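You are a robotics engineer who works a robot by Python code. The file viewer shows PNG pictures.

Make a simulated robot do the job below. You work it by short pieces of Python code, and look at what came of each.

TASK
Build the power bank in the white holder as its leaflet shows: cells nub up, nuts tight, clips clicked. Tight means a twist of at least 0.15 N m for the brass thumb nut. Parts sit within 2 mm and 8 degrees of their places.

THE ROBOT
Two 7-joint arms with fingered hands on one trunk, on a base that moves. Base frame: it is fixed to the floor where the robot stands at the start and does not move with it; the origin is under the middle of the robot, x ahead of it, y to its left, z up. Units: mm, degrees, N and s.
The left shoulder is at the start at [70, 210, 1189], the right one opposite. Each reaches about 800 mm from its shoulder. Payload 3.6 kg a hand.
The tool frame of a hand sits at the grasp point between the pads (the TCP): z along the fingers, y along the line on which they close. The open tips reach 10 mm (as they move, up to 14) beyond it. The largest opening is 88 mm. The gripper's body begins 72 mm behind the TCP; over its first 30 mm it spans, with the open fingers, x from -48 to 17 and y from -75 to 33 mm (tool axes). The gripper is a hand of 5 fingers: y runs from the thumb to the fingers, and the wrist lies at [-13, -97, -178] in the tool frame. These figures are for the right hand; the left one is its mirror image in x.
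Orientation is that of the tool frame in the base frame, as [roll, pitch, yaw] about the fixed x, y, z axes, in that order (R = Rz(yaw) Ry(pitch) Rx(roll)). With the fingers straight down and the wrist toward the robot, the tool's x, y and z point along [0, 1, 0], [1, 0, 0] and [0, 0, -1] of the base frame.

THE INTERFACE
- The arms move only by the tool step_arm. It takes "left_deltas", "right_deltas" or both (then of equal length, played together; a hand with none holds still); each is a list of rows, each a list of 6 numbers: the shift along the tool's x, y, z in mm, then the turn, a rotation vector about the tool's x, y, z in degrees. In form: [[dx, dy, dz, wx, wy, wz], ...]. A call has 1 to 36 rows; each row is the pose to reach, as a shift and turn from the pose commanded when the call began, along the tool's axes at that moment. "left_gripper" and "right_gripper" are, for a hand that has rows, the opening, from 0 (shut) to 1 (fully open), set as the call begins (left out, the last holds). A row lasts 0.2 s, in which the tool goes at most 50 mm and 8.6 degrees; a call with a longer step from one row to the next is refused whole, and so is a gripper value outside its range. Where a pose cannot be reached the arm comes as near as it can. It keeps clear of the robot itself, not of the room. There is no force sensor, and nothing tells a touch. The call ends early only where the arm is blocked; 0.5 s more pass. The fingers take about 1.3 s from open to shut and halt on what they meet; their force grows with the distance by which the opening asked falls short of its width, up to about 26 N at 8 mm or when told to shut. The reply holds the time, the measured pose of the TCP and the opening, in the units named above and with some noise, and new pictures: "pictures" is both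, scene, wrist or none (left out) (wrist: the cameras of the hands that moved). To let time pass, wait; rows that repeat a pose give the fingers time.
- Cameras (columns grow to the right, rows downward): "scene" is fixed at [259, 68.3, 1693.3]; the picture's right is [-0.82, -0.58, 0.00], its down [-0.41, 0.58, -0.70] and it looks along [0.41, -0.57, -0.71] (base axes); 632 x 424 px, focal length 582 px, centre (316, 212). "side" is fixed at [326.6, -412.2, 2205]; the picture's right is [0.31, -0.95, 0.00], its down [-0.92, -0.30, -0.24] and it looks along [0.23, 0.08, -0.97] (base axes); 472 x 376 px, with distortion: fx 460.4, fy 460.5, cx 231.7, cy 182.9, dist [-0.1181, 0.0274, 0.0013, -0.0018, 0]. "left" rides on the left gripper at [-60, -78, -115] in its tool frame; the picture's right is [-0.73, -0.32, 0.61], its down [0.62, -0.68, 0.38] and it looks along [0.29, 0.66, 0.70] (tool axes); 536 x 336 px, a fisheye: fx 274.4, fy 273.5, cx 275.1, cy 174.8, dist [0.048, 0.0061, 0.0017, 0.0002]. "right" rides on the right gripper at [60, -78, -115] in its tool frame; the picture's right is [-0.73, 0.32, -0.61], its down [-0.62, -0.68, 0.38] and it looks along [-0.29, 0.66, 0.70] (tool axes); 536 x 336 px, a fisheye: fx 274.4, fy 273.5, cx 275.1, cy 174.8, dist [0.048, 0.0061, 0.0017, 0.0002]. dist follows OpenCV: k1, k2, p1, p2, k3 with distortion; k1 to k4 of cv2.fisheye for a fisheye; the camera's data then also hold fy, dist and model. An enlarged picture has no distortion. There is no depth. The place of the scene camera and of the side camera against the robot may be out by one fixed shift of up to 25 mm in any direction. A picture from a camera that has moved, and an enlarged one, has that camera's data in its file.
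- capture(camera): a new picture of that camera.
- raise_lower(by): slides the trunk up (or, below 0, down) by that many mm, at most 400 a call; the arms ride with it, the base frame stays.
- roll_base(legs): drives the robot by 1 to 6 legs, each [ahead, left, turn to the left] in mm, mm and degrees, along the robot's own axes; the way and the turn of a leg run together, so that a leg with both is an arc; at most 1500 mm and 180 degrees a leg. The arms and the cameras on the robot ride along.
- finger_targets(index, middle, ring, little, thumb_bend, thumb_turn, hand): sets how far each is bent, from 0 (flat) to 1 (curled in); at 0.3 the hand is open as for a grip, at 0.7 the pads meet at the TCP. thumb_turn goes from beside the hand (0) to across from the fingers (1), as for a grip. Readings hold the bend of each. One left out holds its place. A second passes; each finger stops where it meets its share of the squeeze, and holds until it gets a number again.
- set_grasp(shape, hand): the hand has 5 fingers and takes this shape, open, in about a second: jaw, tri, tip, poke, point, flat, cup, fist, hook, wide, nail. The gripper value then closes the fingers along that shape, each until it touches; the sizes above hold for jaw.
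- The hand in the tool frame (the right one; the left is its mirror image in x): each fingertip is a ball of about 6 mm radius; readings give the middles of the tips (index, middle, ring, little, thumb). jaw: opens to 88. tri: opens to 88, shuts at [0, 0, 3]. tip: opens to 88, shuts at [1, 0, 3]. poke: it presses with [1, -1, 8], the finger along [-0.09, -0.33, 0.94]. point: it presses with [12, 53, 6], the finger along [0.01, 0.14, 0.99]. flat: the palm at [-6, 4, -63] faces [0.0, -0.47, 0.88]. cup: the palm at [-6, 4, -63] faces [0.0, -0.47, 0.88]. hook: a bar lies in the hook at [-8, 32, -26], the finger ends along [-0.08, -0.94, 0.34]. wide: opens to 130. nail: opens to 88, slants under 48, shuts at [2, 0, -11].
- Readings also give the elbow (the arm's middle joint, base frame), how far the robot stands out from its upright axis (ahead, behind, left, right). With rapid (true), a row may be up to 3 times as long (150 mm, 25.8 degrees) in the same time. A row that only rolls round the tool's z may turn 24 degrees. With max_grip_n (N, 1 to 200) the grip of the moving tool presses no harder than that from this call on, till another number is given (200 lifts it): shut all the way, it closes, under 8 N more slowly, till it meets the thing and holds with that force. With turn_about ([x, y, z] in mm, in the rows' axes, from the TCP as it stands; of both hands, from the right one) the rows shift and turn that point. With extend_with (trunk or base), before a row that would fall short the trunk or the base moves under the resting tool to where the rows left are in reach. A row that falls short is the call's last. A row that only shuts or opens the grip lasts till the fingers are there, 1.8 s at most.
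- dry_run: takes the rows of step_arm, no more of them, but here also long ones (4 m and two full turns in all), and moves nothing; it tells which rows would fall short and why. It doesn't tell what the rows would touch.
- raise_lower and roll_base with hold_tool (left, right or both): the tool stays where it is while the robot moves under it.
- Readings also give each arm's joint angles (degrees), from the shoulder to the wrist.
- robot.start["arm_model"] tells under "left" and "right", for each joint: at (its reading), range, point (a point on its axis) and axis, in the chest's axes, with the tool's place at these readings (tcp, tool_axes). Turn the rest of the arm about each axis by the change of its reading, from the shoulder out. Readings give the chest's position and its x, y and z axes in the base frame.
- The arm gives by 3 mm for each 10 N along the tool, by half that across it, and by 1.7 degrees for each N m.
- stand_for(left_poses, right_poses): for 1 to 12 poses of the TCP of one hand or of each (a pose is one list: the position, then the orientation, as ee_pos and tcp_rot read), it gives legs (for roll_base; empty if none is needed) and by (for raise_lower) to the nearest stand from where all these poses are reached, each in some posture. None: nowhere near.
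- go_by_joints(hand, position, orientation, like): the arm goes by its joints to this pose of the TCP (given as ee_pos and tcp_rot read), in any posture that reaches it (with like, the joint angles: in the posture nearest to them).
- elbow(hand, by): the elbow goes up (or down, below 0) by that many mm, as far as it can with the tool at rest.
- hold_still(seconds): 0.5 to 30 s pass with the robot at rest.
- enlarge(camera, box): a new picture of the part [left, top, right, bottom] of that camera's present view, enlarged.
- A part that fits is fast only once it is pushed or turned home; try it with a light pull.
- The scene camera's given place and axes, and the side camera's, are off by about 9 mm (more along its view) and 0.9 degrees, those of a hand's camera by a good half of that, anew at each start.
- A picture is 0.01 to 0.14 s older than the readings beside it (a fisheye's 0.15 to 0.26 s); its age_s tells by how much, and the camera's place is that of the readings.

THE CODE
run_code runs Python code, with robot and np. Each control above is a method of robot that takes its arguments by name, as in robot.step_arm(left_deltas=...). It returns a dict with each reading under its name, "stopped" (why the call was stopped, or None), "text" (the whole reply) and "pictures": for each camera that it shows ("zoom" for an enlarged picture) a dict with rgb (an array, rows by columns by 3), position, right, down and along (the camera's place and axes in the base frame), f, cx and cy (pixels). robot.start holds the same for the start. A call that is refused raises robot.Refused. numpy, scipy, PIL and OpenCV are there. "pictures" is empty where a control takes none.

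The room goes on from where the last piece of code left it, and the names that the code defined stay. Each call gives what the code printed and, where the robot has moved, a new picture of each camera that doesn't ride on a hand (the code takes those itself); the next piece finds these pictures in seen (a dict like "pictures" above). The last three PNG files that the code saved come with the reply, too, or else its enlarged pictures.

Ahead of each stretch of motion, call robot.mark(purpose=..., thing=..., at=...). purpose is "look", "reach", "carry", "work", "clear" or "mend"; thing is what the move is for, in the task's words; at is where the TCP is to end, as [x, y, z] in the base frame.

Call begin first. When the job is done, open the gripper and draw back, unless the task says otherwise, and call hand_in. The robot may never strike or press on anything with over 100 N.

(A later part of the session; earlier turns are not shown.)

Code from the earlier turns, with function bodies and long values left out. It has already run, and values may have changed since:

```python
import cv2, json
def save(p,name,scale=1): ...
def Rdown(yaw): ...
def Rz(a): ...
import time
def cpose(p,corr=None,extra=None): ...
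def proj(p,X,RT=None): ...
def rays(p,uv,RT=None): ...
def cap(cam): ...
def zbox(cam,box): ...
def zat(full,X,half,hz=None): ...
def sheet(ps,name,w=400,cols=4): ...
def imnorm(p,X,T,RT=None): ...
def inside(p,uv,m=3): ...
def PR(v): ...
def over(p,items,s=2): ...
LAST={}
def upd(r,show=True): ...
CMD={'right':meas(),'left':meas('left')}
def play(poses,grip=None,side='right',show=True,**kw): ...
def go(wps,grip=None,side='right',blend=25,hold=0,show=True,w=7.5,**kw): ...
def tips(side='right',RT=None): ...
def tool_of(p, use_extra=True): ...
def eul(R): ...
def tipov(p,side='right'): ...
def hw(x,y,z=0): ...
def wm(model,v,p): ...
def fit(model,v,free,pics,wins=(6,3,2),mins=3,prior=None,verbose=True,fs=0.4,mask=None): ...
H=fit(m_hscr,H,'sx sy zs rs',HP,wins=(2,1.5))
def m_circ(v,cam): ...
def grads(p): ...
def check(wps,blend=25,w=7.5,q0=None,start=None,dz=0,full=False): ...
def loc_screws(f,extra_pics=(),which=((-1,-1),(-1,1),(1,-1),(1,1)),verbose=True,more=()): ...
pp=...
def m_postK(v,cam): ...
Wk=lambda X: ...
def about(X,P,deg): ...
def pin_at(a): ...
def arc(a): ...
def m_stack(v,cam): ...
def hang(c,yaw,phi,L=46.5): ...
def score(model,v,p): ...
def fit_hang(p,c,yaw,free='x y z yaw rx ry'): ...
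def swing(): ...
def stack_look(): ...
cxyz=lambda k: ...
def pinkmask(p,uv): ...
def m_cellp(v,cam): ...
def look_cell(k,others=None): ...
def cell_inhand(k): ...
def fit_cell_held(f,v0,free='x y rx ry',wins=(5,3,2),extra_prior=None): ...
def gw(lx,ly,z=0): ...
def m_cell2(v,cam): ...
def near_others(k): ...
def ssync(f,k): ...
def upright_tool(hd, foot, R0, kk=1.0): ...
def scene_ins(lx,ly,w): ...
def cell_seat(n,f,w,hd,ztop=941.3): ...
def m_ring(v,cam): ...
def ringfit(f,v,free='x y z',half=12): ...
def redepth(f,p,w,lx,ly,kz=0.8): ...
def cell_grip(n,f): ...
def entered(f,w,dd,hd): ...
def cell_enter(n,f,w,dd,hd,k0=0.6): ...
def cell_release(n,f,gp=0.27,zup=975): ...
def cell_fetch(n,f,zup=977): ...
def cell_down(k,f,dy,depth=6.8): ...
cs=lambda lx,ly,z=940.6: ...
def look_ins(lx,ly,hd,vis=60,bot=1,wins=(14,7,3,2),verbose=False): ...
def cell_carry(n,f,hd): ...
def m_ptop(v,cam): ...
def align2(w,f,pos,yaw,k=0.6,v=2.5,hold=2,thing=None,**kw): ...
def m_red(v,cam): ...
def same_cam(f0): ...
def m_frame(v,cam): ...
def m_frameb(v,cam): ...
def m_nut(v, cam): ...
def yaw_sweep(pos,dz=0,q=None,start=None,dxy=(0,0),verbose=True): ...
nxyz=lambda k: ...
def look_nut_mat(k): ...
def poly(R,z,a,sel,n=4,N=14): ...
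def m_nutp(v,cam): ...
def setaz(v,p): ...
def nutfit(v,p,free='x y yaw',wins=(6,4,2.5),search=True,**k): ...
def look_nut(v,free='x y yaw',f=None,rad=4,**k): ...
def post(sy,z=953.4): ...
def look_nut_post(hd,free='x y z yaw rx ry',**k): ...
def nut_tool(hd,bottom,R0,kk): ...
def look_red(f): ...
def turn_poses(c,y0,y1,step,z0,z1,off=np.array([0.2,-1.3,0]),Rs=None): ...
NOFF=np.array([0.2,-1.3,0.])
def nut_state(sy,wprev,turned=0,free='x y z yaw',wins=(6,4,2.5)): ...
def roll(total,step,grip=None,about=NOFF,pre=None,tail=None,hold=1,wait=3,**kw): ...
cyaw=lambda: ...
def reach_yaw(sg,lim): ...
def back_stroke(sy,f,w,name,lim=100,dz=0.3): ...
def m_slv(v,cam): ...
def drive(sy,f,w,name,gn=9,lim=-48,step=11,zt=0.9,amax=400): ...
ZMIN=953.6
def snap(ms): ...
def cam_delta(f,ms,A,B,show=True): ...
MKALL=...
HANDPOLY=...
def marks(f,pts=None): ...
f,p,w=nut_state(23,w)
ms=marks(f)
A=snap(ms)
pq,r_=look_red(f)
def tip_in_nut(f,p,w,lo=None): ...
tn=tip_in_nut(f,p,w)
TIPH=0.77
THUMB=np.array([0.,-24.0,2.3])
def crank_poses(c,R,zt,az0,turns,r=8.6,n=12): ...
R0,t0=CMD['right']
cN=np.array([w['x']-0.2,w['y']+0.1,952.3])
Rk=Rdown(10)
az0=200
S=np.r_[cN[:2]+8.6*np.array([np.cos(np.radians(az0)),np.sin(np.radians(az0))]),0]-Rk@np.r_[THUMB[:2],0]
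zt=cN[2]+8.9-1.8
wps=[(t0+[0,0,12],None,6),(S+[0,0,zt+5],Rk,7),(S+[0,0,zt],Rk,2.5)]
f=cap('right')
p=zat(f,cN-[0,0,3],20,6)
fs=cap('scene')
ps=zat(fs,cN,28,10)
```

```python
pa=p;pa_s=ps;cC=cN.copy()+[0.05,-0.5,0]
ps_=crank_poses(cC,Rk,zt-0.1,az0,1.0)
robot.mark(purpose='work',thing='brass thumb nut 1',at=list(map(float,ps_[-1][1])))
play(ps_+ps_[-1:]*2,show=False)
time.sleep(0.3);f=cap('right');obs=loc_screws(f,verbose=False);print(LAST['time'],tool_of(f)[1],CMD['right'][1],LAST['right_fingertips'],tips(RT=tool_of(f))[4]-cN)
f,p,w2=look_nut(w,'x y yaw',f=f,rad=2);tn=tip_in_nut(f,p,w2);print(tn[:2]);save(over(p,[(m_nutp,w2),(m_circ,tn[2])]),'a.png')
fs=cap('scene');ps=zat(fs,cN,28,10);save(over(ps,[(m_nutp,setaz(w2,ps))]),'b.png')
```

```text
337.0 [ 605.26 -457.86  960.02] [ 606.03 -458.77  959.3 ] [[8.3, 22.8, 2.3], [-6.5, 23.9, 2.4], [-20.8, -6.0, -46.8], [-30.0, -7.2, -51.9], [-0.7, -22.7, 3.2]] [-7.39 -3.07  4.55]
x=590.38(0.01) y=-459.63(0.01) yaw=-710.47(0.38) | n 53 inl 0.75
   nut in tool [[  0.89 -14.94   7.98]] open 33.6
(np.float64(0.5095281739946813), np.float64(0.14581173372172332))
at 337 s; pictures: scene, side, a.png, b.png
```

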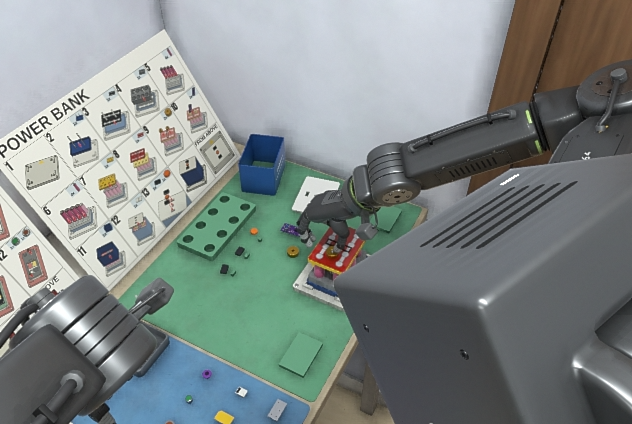

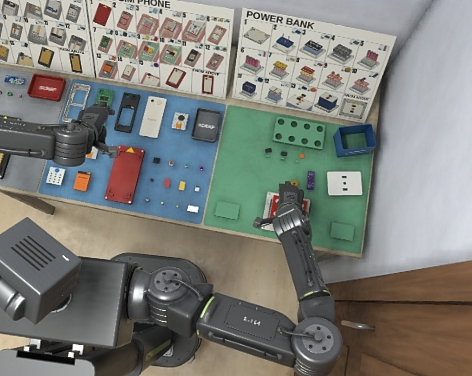

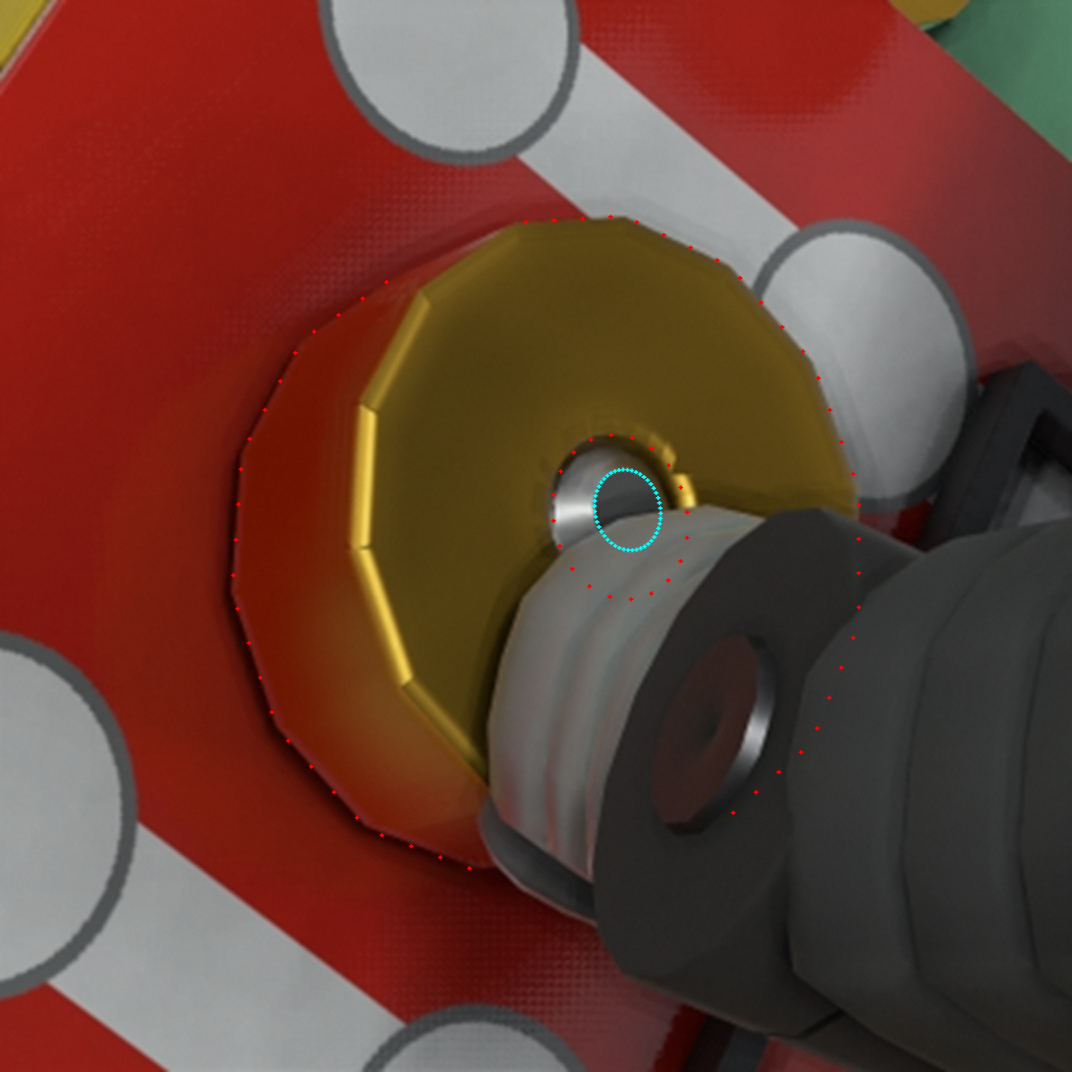

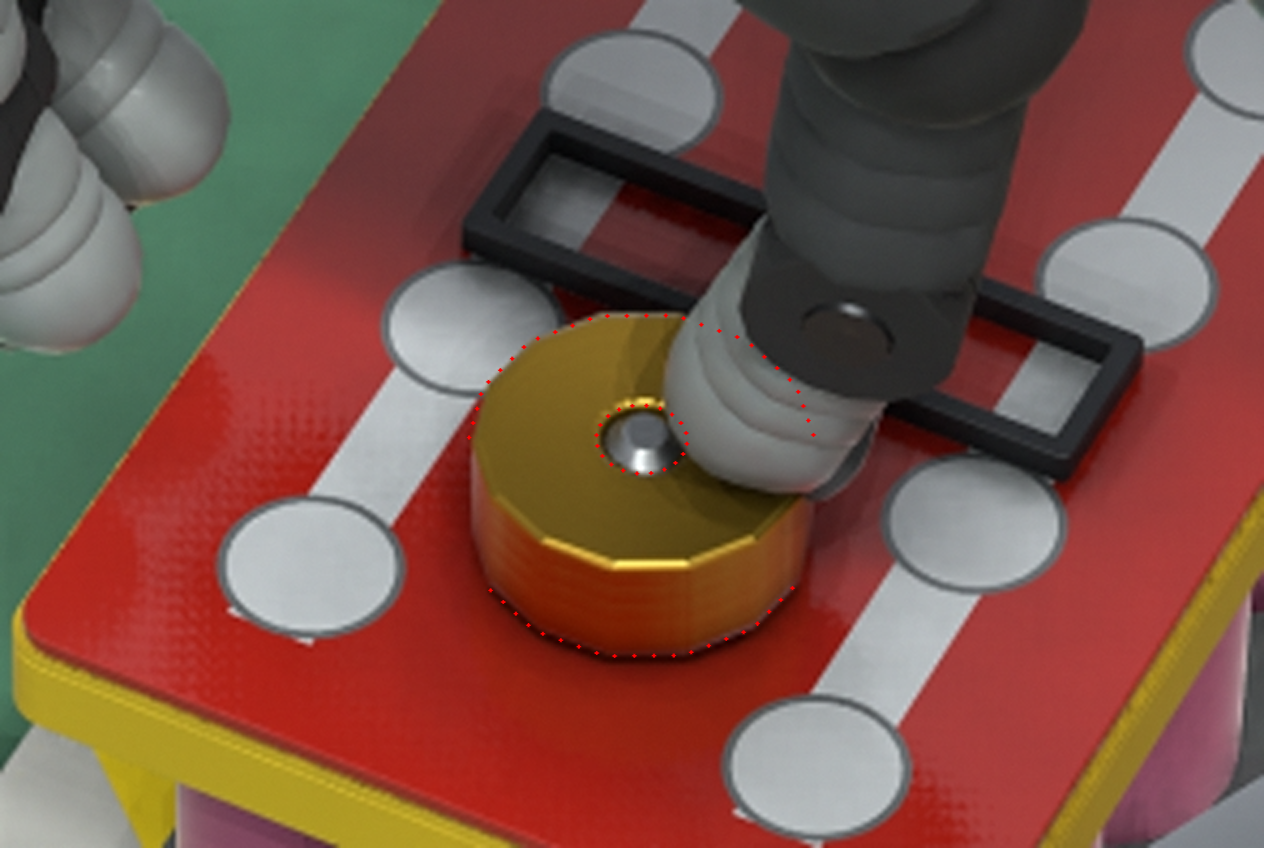

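```python
import inspect
f,p,w=nut_state(+23,w)
print(w, TIPH, ZMIN)
save(p['rgb'],'a.png') if False else None
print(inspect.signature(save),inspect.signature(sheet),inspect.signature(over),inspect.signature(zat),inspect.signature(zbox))
from PIL import Image
Image.fromarray(f['rgb']).resize((1072,672)).save('a.png')
Image.fromarray(p['rgb']).save('b.png')
pq,r=look_red(f);print(r)
Image.fromarray(pq['rgb']).save('c.png')
```

```text
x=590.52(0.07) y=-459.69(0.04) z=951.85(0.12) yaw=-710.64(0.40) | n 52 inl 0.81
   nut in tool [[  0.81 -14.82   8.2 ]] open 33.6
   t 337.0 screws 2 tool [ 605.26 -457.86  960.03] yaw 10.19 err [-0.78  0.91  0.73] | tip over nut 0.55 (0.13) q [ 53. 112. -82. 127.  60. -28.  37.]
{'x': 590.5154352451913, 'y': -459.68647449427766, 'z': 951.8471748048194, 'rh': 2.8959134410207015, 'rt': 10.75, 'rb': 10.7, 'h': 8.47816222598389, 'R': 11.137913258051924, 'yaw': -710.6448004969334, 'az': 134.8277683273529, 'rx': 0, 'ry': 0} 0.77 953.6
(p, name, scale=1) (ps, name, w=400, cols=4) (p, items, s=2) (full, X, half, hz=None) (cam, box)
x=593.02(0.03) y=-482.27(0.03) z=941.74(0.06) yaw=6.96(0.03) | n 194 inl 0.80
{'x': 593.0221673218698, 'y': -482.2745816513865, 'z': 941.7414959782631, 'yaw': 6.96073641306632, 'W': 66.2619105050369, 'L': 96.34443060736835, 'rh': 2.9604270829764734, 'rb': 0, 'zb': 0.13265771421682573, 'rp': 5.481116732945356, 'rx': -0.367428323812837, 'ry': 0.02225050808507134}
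at 337 s; pictures: a.png, b.png, c.png
```

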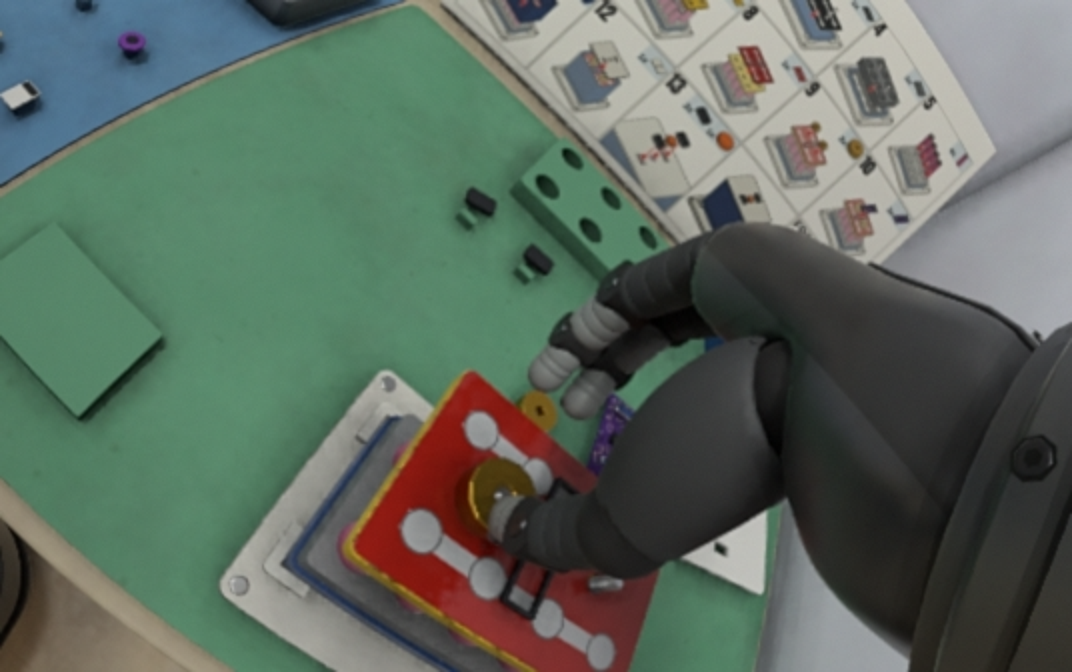

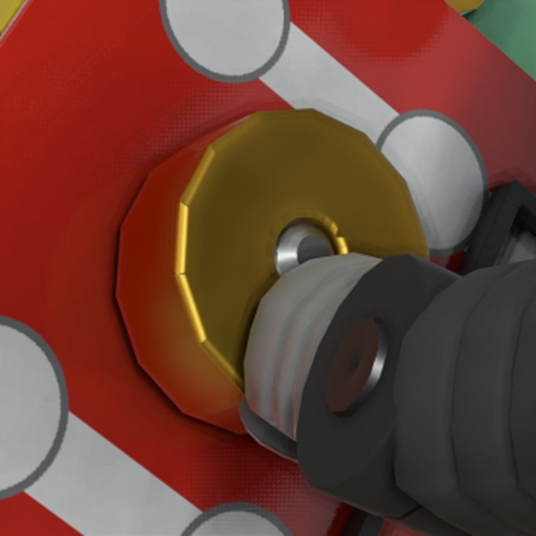

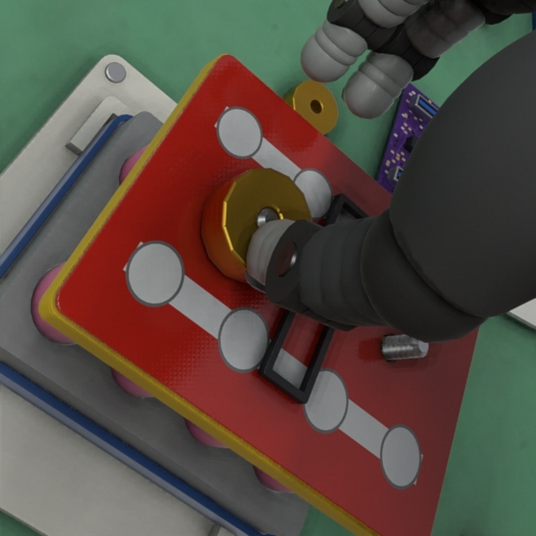

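```python
ssync(f,0.3)
c=np.array([w['x'],w['y'],w['z']]);print(c,cN)
R1=Rdown(28)
t1=c-R1@NOFF; t1[2]=952.9
R0,t0=CMD['right']
robot.mark(purpose='reach',thing='brass thumb nut 1',at=list(map(float,t1)))
wps=[(t0+[0,0,3.0],R0,4),(np.r_[t1[:2],963.0],R1,8),(np.r_[t1[:2],954.5],R1,4)]
print(check(wps))
go(wps,blend=2,hold=1)
f,p,w=nut_state(23,w)
Image.fromarray(p['rgb']).save('b.png')
pq,r=look_red(f);Image.fromarray(pq['rgb']).save('c.png')
```

```text
arm err [-0.78  0.91  0.73]
[ 590.52 -459.69  951.85] [ 590.43 -459.5   952.3 ]
rows 7 min|q6| 20 max step 20 margin 17 err 0.0 end q [ 47. 113. -79. 122.  99. -20. -14.] elbow [ 276. -581. 1293.]
[[ 53.4  112.4  -81.6  126.9   60.4  -27.9   37.  ]
 [ 53.08 112.08 -81.25 126.22  61.5  -27.92  36.21]
 [ 50.42 113.01 -79.52 125.42  68.67 -24.78  26.48]
 [ 46.71 113.97 -77.45 123.99  82.04 -21.1    9.11]
 [ 46.99 114.18 -77.99 122.31  97.34 -20.94 -11.07]
 [ 47.64 113.95 -78.97 121.93  99.36 -20.96 -14.4 ]
 [ 47.38 113.6  -79.31 121.73  98.89 -20.43 -14.19]
 [ 47.25 113.43 -79.48 121.63  98.65 -20.17 -14.07]]
t 338.8 stop None pos [590.6, -459.1, 953.8] rot [179.7, 0.1, 118.0] open 35.2 q [46.2, 114.2, -79.3, 122.4, 99.0, -18.9, -14.3] elbow [274.6, -582.2, 1298.3] chest z 1223.6
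   off cmd [-1.16  0.15 -0.7 ] [ 0.05 -0.31  0.  ]
x=590.44(0.07) y=-459.46(0.02) z=951.84(0.09) yaw=-710.36(0.40) | n 72 inl 0.82
   nut in tool [[-0.94 -0.69  2.49]] open 35.2
   t 338.8 screws 2 tool [ 590.59 -458.31  954.34] yaw 28.00 err [-1.16  0.94 -0.16] | tip over nut 0.70 (0.03) q [ 46. 114. -79. 122.  99. -19. -14.]
x=593.06(0.04) y=-482.05(0.02) z=941.70(0.06) yaw=7.03(0.03) | n 165 inl 0.75
at 339 s; pictures: scene, side, b.png, c.png
```

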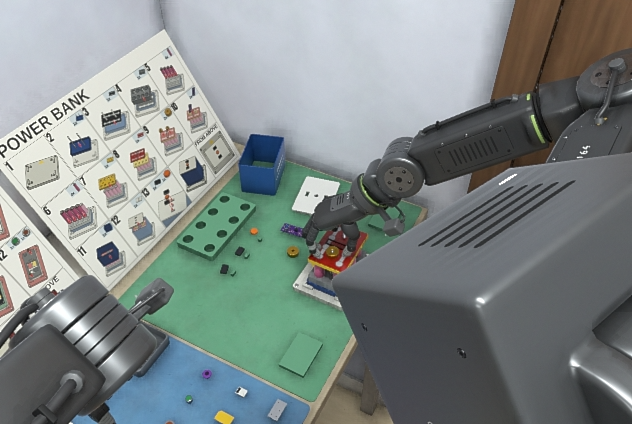

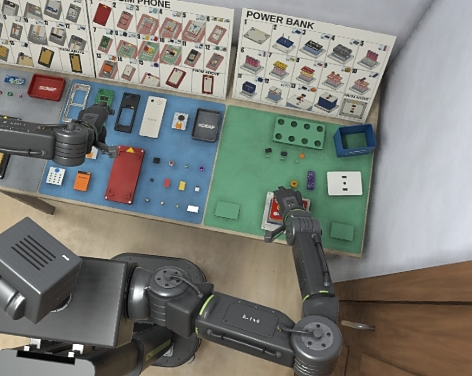

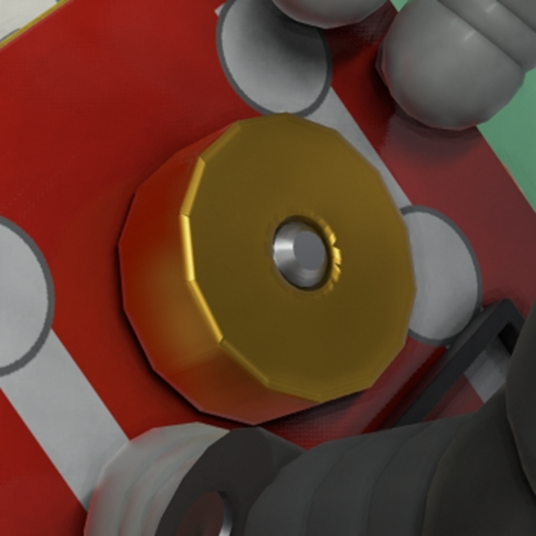

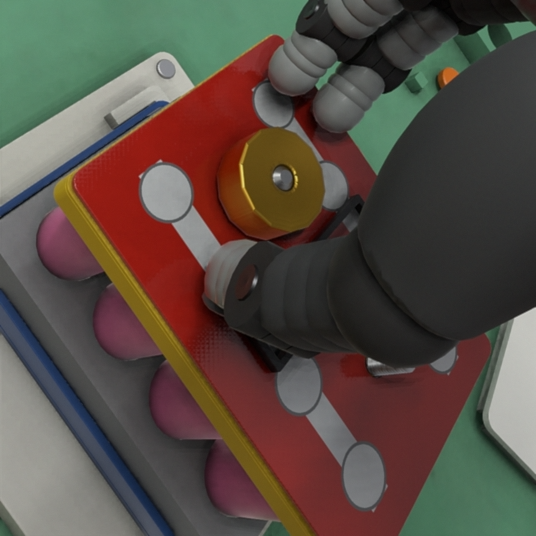

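```python
ssync(f,0.3)
ZMIN=952.7
def drive2(sy,f,w,name,tot,gn=9,step=8,zt=0.9,grip=0.0,pre=True):
    Rt,tt=tool_of(f);c=np.array([w['x'],w['y'],w['z']]);d=(c-Rt@(NOFF+[0,0,zt]))-tt;d[:2]*=0.6;d[2]=max(d[2]*0.8,ZMIN-tt[2])
    R0,t0=CMD['right'];robot.mark(purpose='work',thing=name,at=list(map(float,t0+d*pre)))
    if pre: roll(tot,step,grip=grip,pre=d,wait=4,max_grip_n=gn,hold=2)
    else: roll(tot,step,hold=2)
y0=w['yaw']
drive2(23,f,w,'brass thumb nut 1',20)
f,p,w2=nut_state(23,w,10)
print('turned',y0-w2['yaw'],LAST['right_fingertips'])
Image.fromarray(p['rgb']).save('b.png')
pq,r=look_red(f);Image.fromarray(pq['rgb']).save('c.png')
```

```text
arm err [-1.16  0.94 -0.16]
x=590.87(0.14) y=-459.84(0.07) z=951.17(0.19) yaw=-729.30(0.71) | n 48 inl 0.60
   nut in tool [[-0.41 -1.17  0.55]] open 10.2
   t 341.1 screws 2 tool [ 591.98 -459.28  951.73] yaw 8.21 err [-0.16  0.57 -1.45] | tip over nut 0.90 (0.02) q [ 53. 114. -84. 129.  54. -27.  44.]
turned 18.93295251650693 [[8.0, 7.2, 2.5], [-8.9, 5.8, 3.5], [-21.5, -4.2, -52.1], [-30.3, -6.8, -57.1], [0.1, -13.1, 0.8]]
x=592.82(0.04) y=-483.20(0.03) z=941.69(0.07) yaw=6.79(0.03) | n 149 inl 0.72
at 341 s; pictures: scene, side, b.png, c.png
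```

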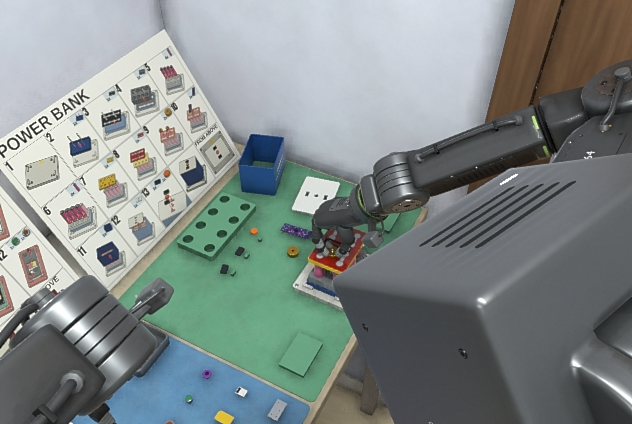

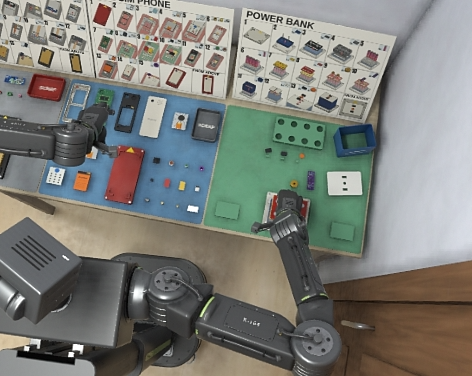

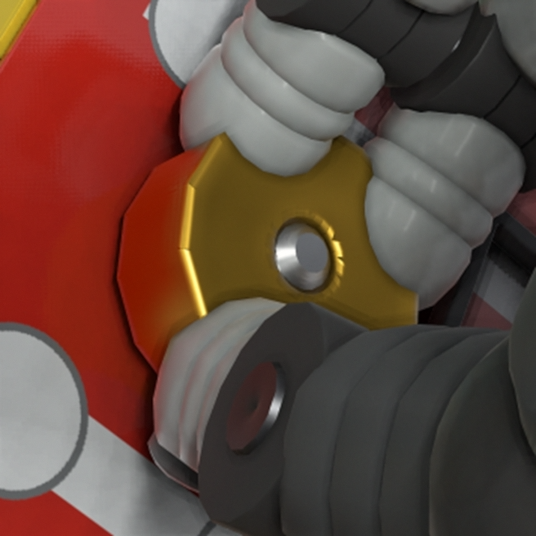

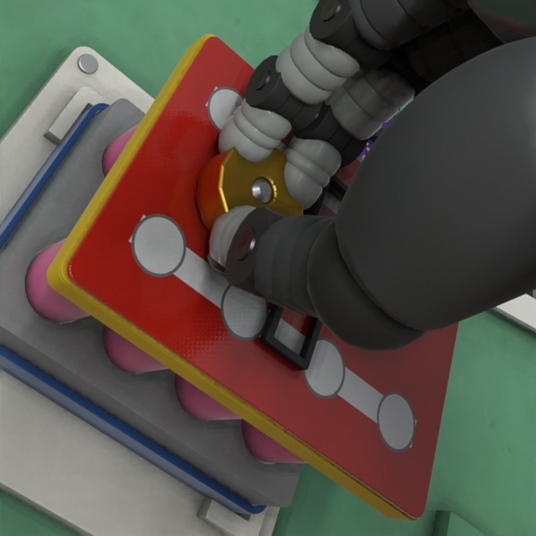

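```python
w=w2;y0=w['yaw']
robot.mark(purpose='work',thing='brass thumb nut 1',at=list(map(float,CMD['right'][1])))
roll(36,9,pre=[0,0,0.6],hold=2)
f,p,w2=nut_state(23,w,34)
print('turned',y0-w2['yaw'],LAST['right_fingertips'])
Image.fromarray(p['rgb']).save('b.png')
pq,r=look_red(f);Image.fromarray(pq['rgb']).save('c.png')
```

```text
x=590.64(0.05) y=-460.17(0.10) z=951.24(0.15) yaw=-748.70(0.61) | n 44 inl 0.82
   nut in tool [[-0.2 -1.4  0.8]] open 7.6
   t 342.6 screws 2 tool [ 591.97 -460.64  952.04] yaw -27.43 err [ 0.1  -0.02 -1.74] | tip over nut 0.91 (0.00) q [ 64. 108. -90. 136.  35. -60.  91.]
turned 19.39975020829388 [[7.8, 6.1, 3.0], [-7.7, 5.8, 2.6], [-20.8, -3.9, -54.1], [-29.8, -5.6, -59.5], [-1.5, -12.7, 2.1]]
x=592.48(0.04) y=-482.53(0.09) z=942.85(0.13) yaw=7.04(0.05) | n 102 inl 0.64
at 343 s; pictures: scene, side, b.png, c.png
```

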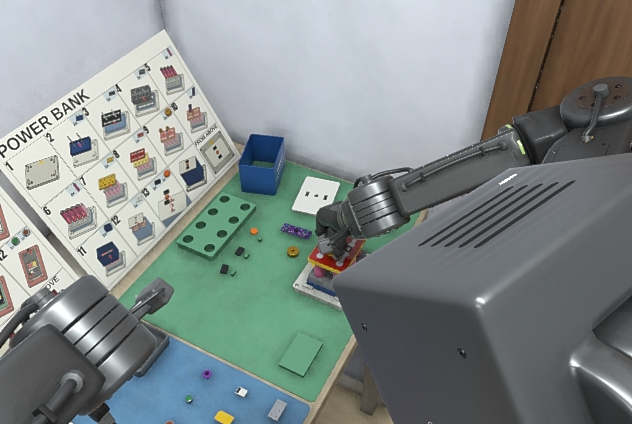

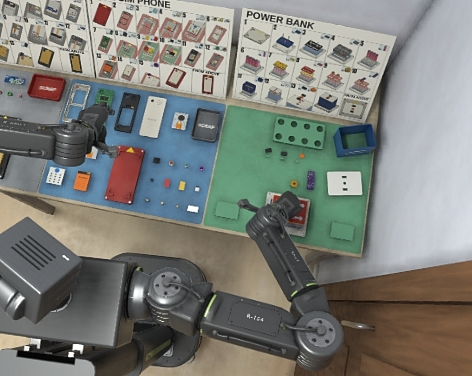

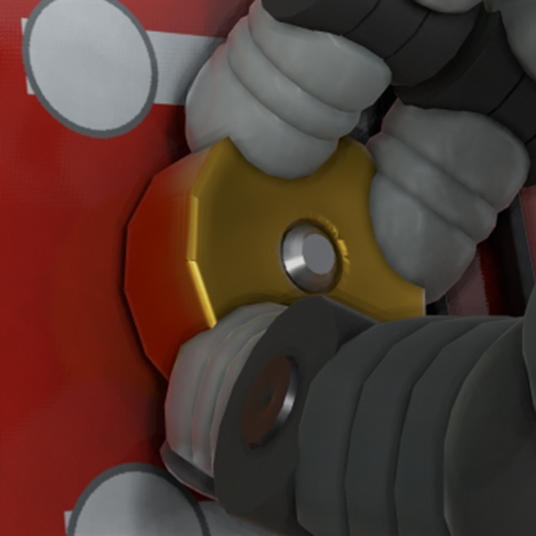

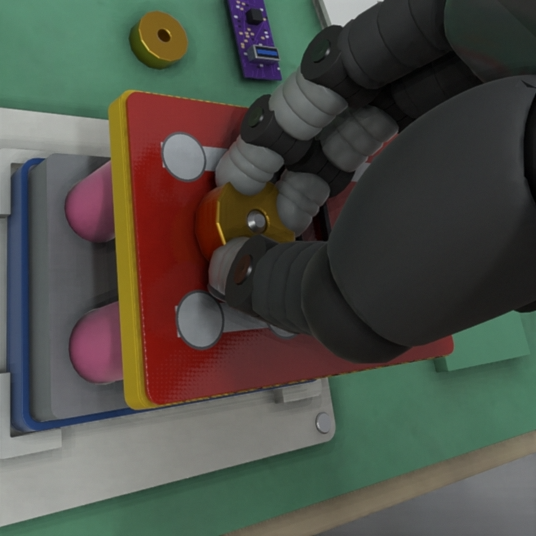

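```python
best=[]
for dy in np.arange(0,26,3):
    ww=fit(m_nutp,dict(w2,yaw=y0-20-dy),'x y z yaw',[p],wins=(4,3,2),verbose=False) if False else None
```

```text
at 343 s; pictures: none, as the robot has not moved
```

```python
def phase_scan(p,w,show=True):
    gy,gx=grads(p);out=[]
    for a in np.arange(0,360/14,1.0):
        v=setaz(dict(w,yaw=a),p)
        try: v=fit(m_nutp,v,'x y',[p],wins=(4,2.5),verbose=False)
        except Exception: continue
        X,T,Pl=wm(m_nutp,v,p);uv,n=imnorm(p,X,T);q=np.rint(uv).astype(int)
        sc=np.sqrt(np.linalg.norm(gx[q[:,1],q[:,0]]*n[:,:1]+gy[q[:,1],q[:,0]]*n[:,1:],axis=1)).mean();out.append((a,sc))
    out=np.array(out)
    if show: print(out.round(2).T)
    return out[out[:,1].argmax(),0]
a=phase_scan(p,w2);print(a,y0%(360/14),w2['yaw']%(360/14))
v=setaz(dict(w2,yaw=a),p);v=fit(m_nutp,v,'x y z yaw',[p],wins=(3,2))
ms=marks(f);A=snap(ms);print(len(ms))
```

```text
[[ 0.    1.    2.    3.    4.    5.    6.    7.    8.    9.   10.   11.   12.   13.   14.   15.   16.   17.   18.   19.   20.   21.   22.   23.   24.   25.  ]
 [ 2.42  2.41  2.33  2.37  2.38  2.35  2.29  2.31  2.37  2.34  2.32  2.3   2.31  2.37  2.43  2.4   2.44  2.46  2.39  2.4   2.43  2.52  2.52  2.52  2.52  2.49]]
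22.0 16.416682741713736 22.73121824770557
x=590.69(0.04) y=-460.30(0.07) z=951.04(0.11) yaw=22.23(0.47) | n 40 inl 0.90
10
at 343 s; pictures: 1256_zoom.png, 1257_zoom.png, 1258_zoom.png
```

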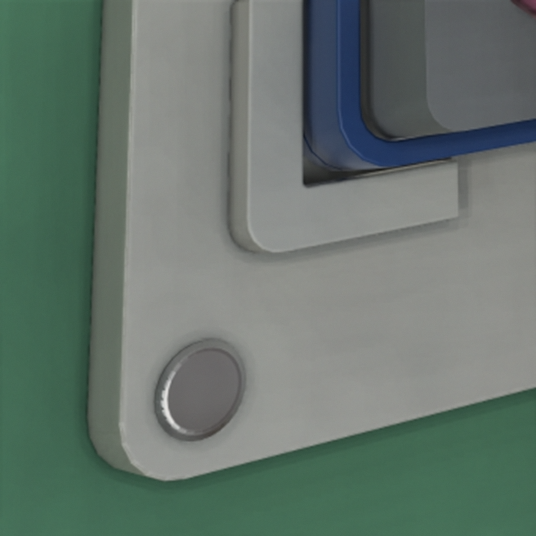

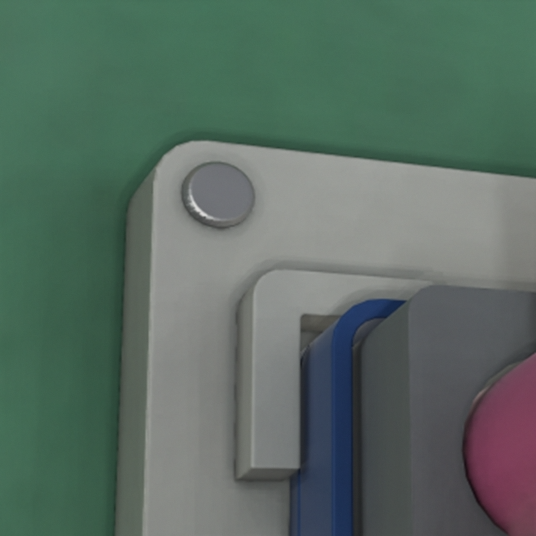

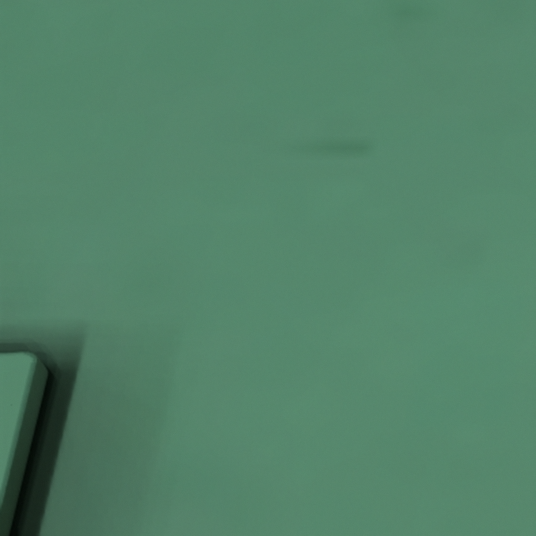

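```python
w=dict(w2,yaw=22.2,z=951.3)
robot.mark(purpose='work',thing='brass thumb nut 1',at=list(map(float,CMD['right'][1])))
r=robot.step_arm(right_deltas=[[0,0,0,0,0,0]]*2,right_gripper=0.31);upd(r,False)
time.sleep(0.5);B=snap(ms);cam_delta(f,ms,A,B)
f,p,w2=nut_state(23,w);print(w2['yaw'],LAST['right_fingertips'])
Image.fromarray(p['rgb']).save('b.png')
pq,r=look_red(f);Image.fromarray(pq['rgb']).save('c.png')
```

```text
marks 10 turn deg [-0.04 -0.1  -0.41] +- 0.005 shift [ 0.76 -0.08  1.87] rms 0.79 => twist 0.239 N m
x=590.09(0.04) y=-459.56(0.09) z=952.12(0.12) yaw=24.65(0.48) | n 66 inl 0.62
   nut in tool [[-0.22 -2.65  1.74]] open 27.7
   t 344.2 screws 2 tool [ 592.53 -460.59  953.87] yaw -27.76 err [0.66 0.03 0.09] | tip over nut 0.54 (0.03) q [ 64. 108. -90. 136.  35. -60.  90.]
24.651418209707625 [[6.5, 19.2, 3.9], [-6.8, 21.1, 3.2], [-20.8, -6.3, -47.8], [-30.7, -7.3, -52.1], [0.2, -20.7, 2.3]]
x=592.20(0.04) y=-482.27(0.07) z=942.92(0.11) yaw=6.78(0.05) | n 102 inl 0.65
at 344 s; pictures: scene, side, b.png, c.png
```

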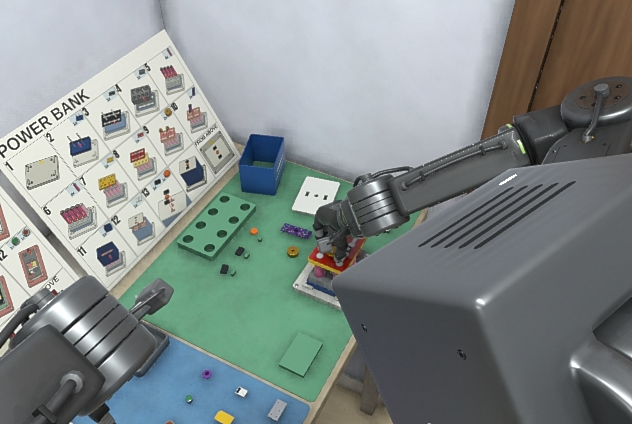

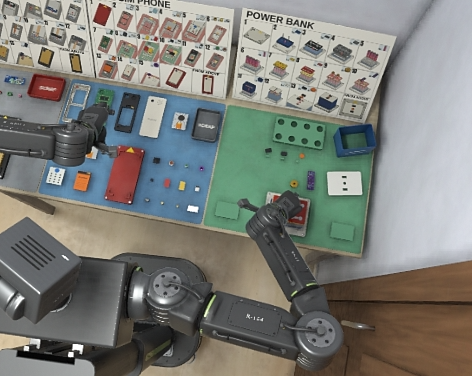

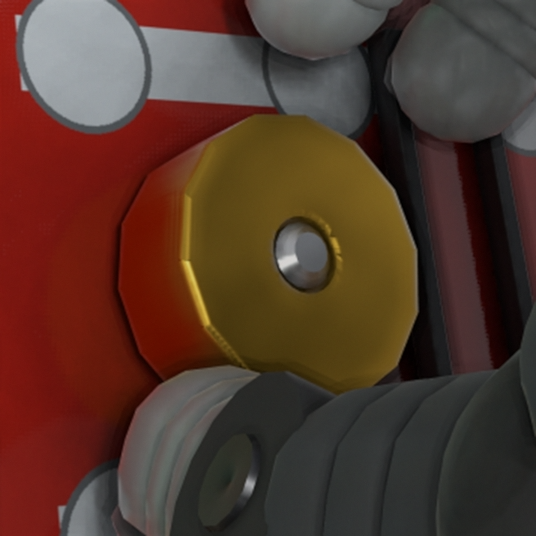

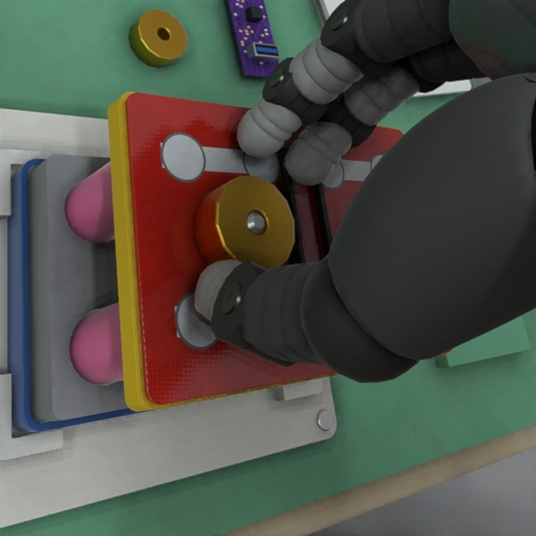

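```python
w=dict(w2)
robot.mark(purpose='work',thing='brass thumb nut 1',at=list(map(float,CMD['right'][1])))
ssync(f,0.3)
Rt,tt=tool_of(f)
c=np.array([590.4,-459.5,952.0]);d=(c-Rt@NOFF)-tt;d[2]=0.6;d[:2]*=0.7;print(d)
roll(cyaw()-36,16,pre=d,hold=2)
f,p,w2=nut_state(23,w);print(w2['yaw'],LAST['right_fingertips'])
Image.fromarray(p['rgb']).save('b.png')
```

```text
arm err [0.66 0.03 0.09]
[-0.75  0.22  0.6 ]
x=590.52(0.08) y=-459.66(0.01) z=951.65(0.10) yaw=21.75(0.42) | n 66 inl 0.76
   nut in tool [[ 0.34 -1.    2.17]] open 27.2
   t 346.1 screws 2 tool [ 591.52 -459.36  953.82] yaw 36.14 err [ 0.09 -0.35 -0.58] | tip over nut 0.84 (0.00) q [ 49. 113. -80. 119. 114. -23. -36.]
21.753699620053613 [[6.5, 19.2, 3.9], [-7.6, 20.0, 3.6], [-21.6, -5.9, -47.4], [-30.7, -7.3, -52.1], [0.2, -20.7, 2.3]]
at 346 s; pictures: scene, side, b.png
```

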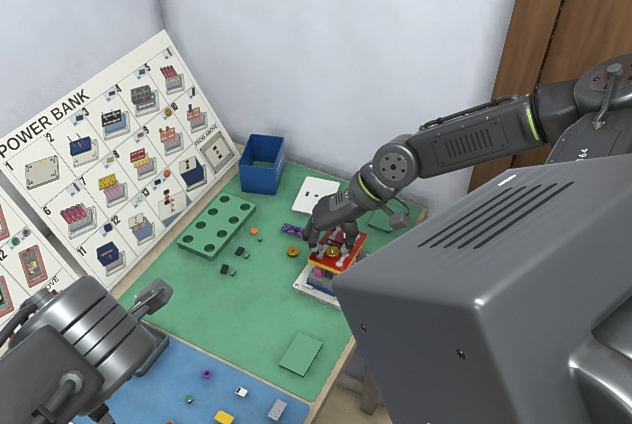

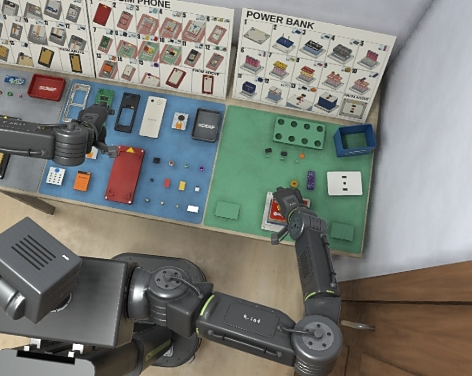

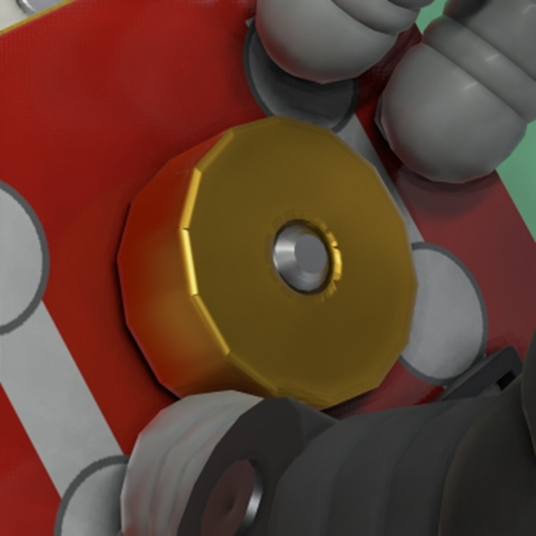

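```python
w=dict(w2);ssync(f,0.3)
robot.mark(purpose='work',thing='brass thumb nut 1',at=list(map(float,CMD['right'][1])))
seq=[p];log=[]
def look_step(w):
    time.sleep(0.3);f=cap('right');loc_screws(f,verbose=False);p=zat(f,np.array([w['x'],w['y'],w['z']-3]),17,5);p['extra']=f['extra']
    Rt,tt=tool_of(f);yw=(eul(Rt)[2]-90+180)%360-180
    print('cmd yaw %.2f cam yaw %.2f lag %.2f'%(cyaw(),yw,yw-cyaw()),'err',(tt-CMD['right'][1]).round(2),'open',LAST['right_opening'],LAST['right_fingertips'][:2],LAST['right_fingertips'][4])
    return f,p
roll(11,11,grip=0.0,pre=[0,0,0.0],wait=4,max_grip_n=9,hold=1)
f,p=look_step(w);seq.append(p)
for i in range(4):
    r=robot.step_arm(right_deltas=[[0,0,0,0,0,11.]],turn_about=list(map(float,NOFF)));upd(r,False)
    R0,t0=CMD['right'];R=R0@Rz(11);CMD['right']=(R,t0+R0@NOFF-R@NOFF)
    f,p=look_step(w);seq.append(p)
sheet([q['rgb'] for q in seq],'a.png',w=500,cols=3) if False else None
Image.fromarray(np.vstack([np.hstack([q['rgb'] for q in seq[:3]]),np.hstack([q['rgb'] for q in seq[3:6]])])).save('a.png')
```

```text
arm err [ 0.09 -0.35 -0.58]
cmd yaw 25.04 cam yaw 25.06 lag 0.02 err [-0.18  0.36 -0.65] open 14.0 [[7.9, 11.2, 3.2], [-8.0, 11.1, 3.2]] [-0.6, -16.0, 1.6]
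cmd yaw 14.04 cam yaw 14.78 lag 0.73 err [-0.71  0.34 -0.47] open 12.7 [[6.9, 11.3, 3.4], [-8.6, 10.4, 4.2]] [-0.6, -16.1, 1.9]
cmd yaw 3.04 cam yaw 3.96 lag 0.91 err [ 0.11  0.42 -0.49] open 13.3 [[8.1, 10.1, 4.2], [-8.6, 10.4, 4.2]] [-0.9, -15.7, 2.0]
cmd yaw -7.96 cam yaw -7.48 lag 0.47 err [ 0.55  0.35 -0.46] open 13.3 [[6.7, 10.1, 4.1], [-8.6, 10.4, 4.2]] [-0.9, -15.7, 2.0]
cmd yaw -18.96 cam yaw -18.99 lag -0.03 err [-1.13  1.29  0.78] open 12.7 [[7.1, 10.7, 4.3], [-7.1, 10.9, 2.5]] [-0.9, -15.7, 2.0]
at 352 s; pictures: scene, side, a.png
```

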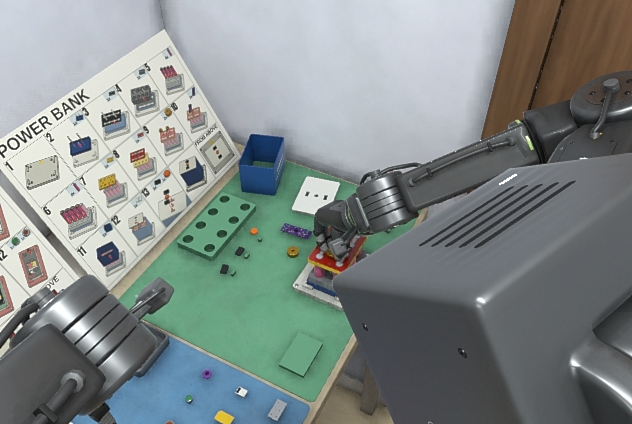

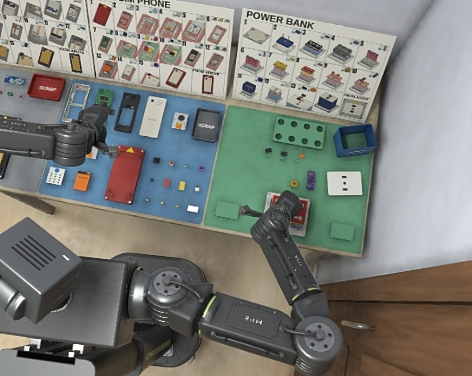

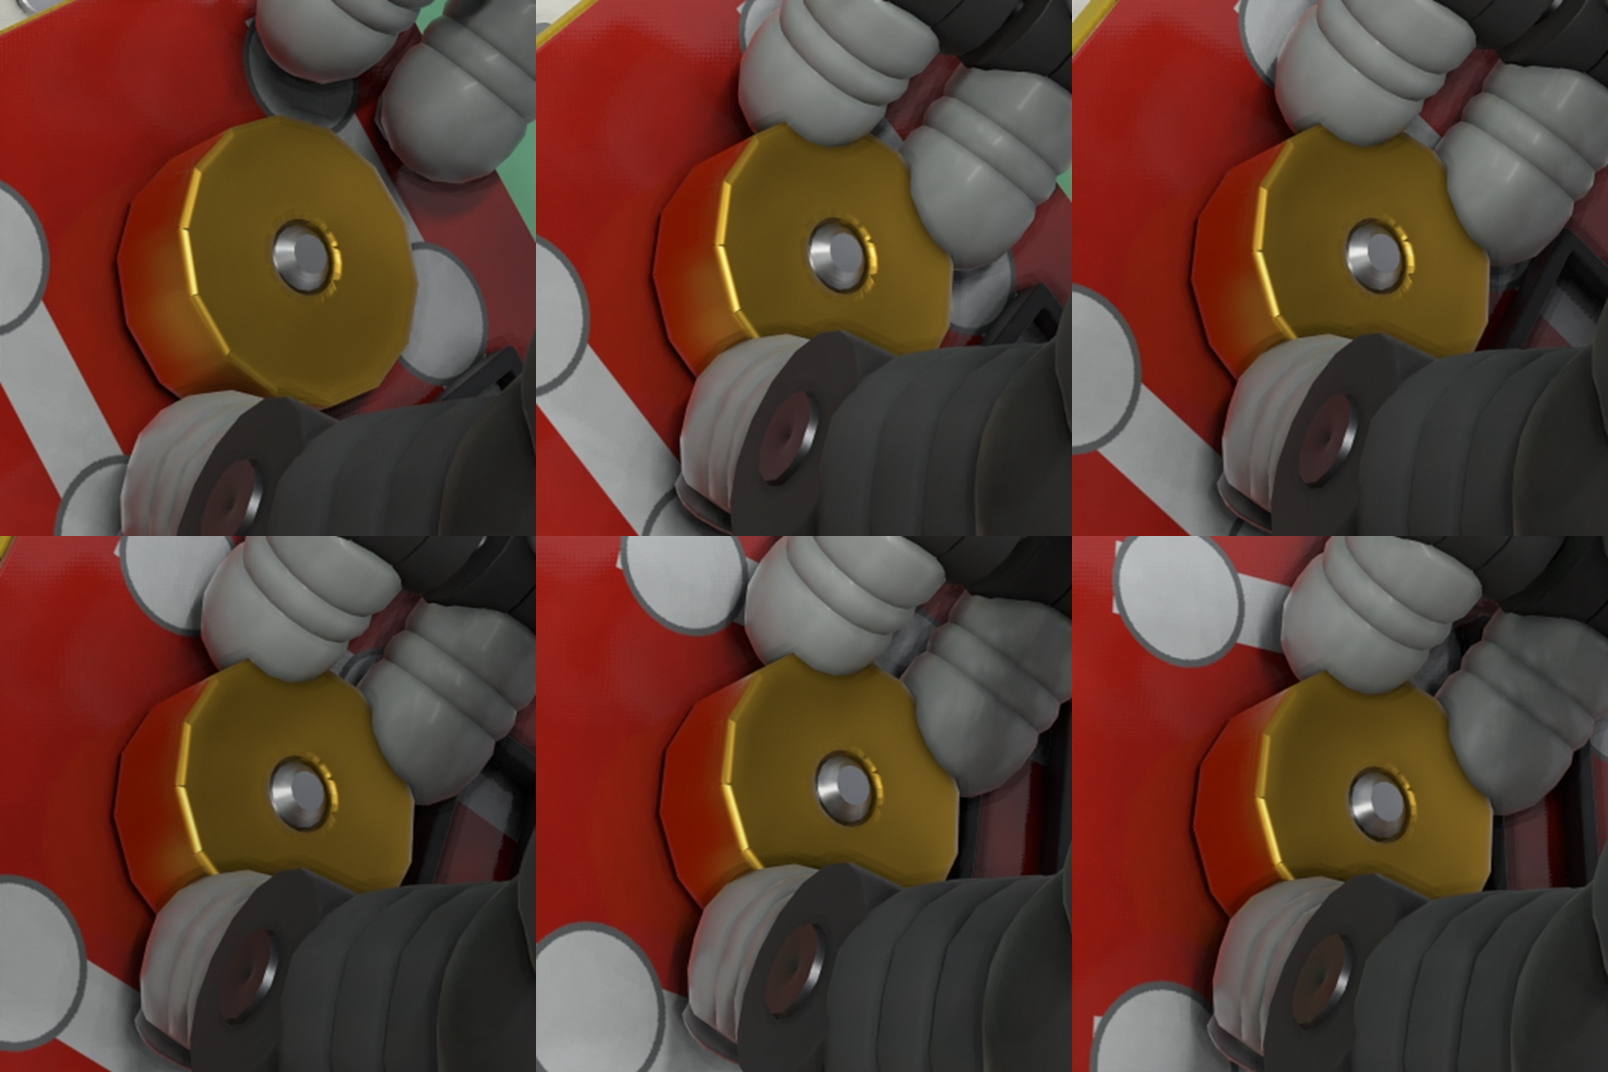

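```python
robot.mark(purpose='work',thing='brass thumb nut 1',at=list(map(float,CMD['right'][1])))
y1=reach_yaw(-1,-48);print(y1,CMD['right'][1])
roll(cyaw()-y1,11,hold=1)
f,p=look_step(w);pa=p
y1=reach_yaw(1,100);print(y1)
roll(cyaw()-y1,18,grip=0.32,pre=[0,0,0.3],wait=1,hold=2)
f,p,w2=nut_state(23,w,75);print(w2['yaw'])
Image.fromarray(np.hstack([pa['rgb'],p['rgb']])).save('a.png')
```

```text
-42.958014697371254 [ 591.45 -460.33  954.23]
cmd yaw -42.96 cam yaw -42.75 lag 0.20 err [0.12 1.54 1.99] open 12.3 [[6.9, 9.4, 3.1], [-6.5, 10.9, 3.8]] [-1.0, -10.0, 1.5]
13.041927546573731
x=590.07(0.10) y=-459.81(0.04) z=951.50(0.14) yaw=-55.99(0.64) | n 59 inl 0.69
   nut in tool [[ 0.44 -1.41  1.97]] open 28.5
   t 355.5 screws 2 tool [ 591.54 -459.94  953.47] yaw 12.31 err [-0.06 -0.33 -1.06] | tip over nut 0.96 (0.06) q [ 46. 114. -80. 127.  59. -21.  36.]
-55.98610363930986
at 356 s; pictures: scene, side, a.png
```

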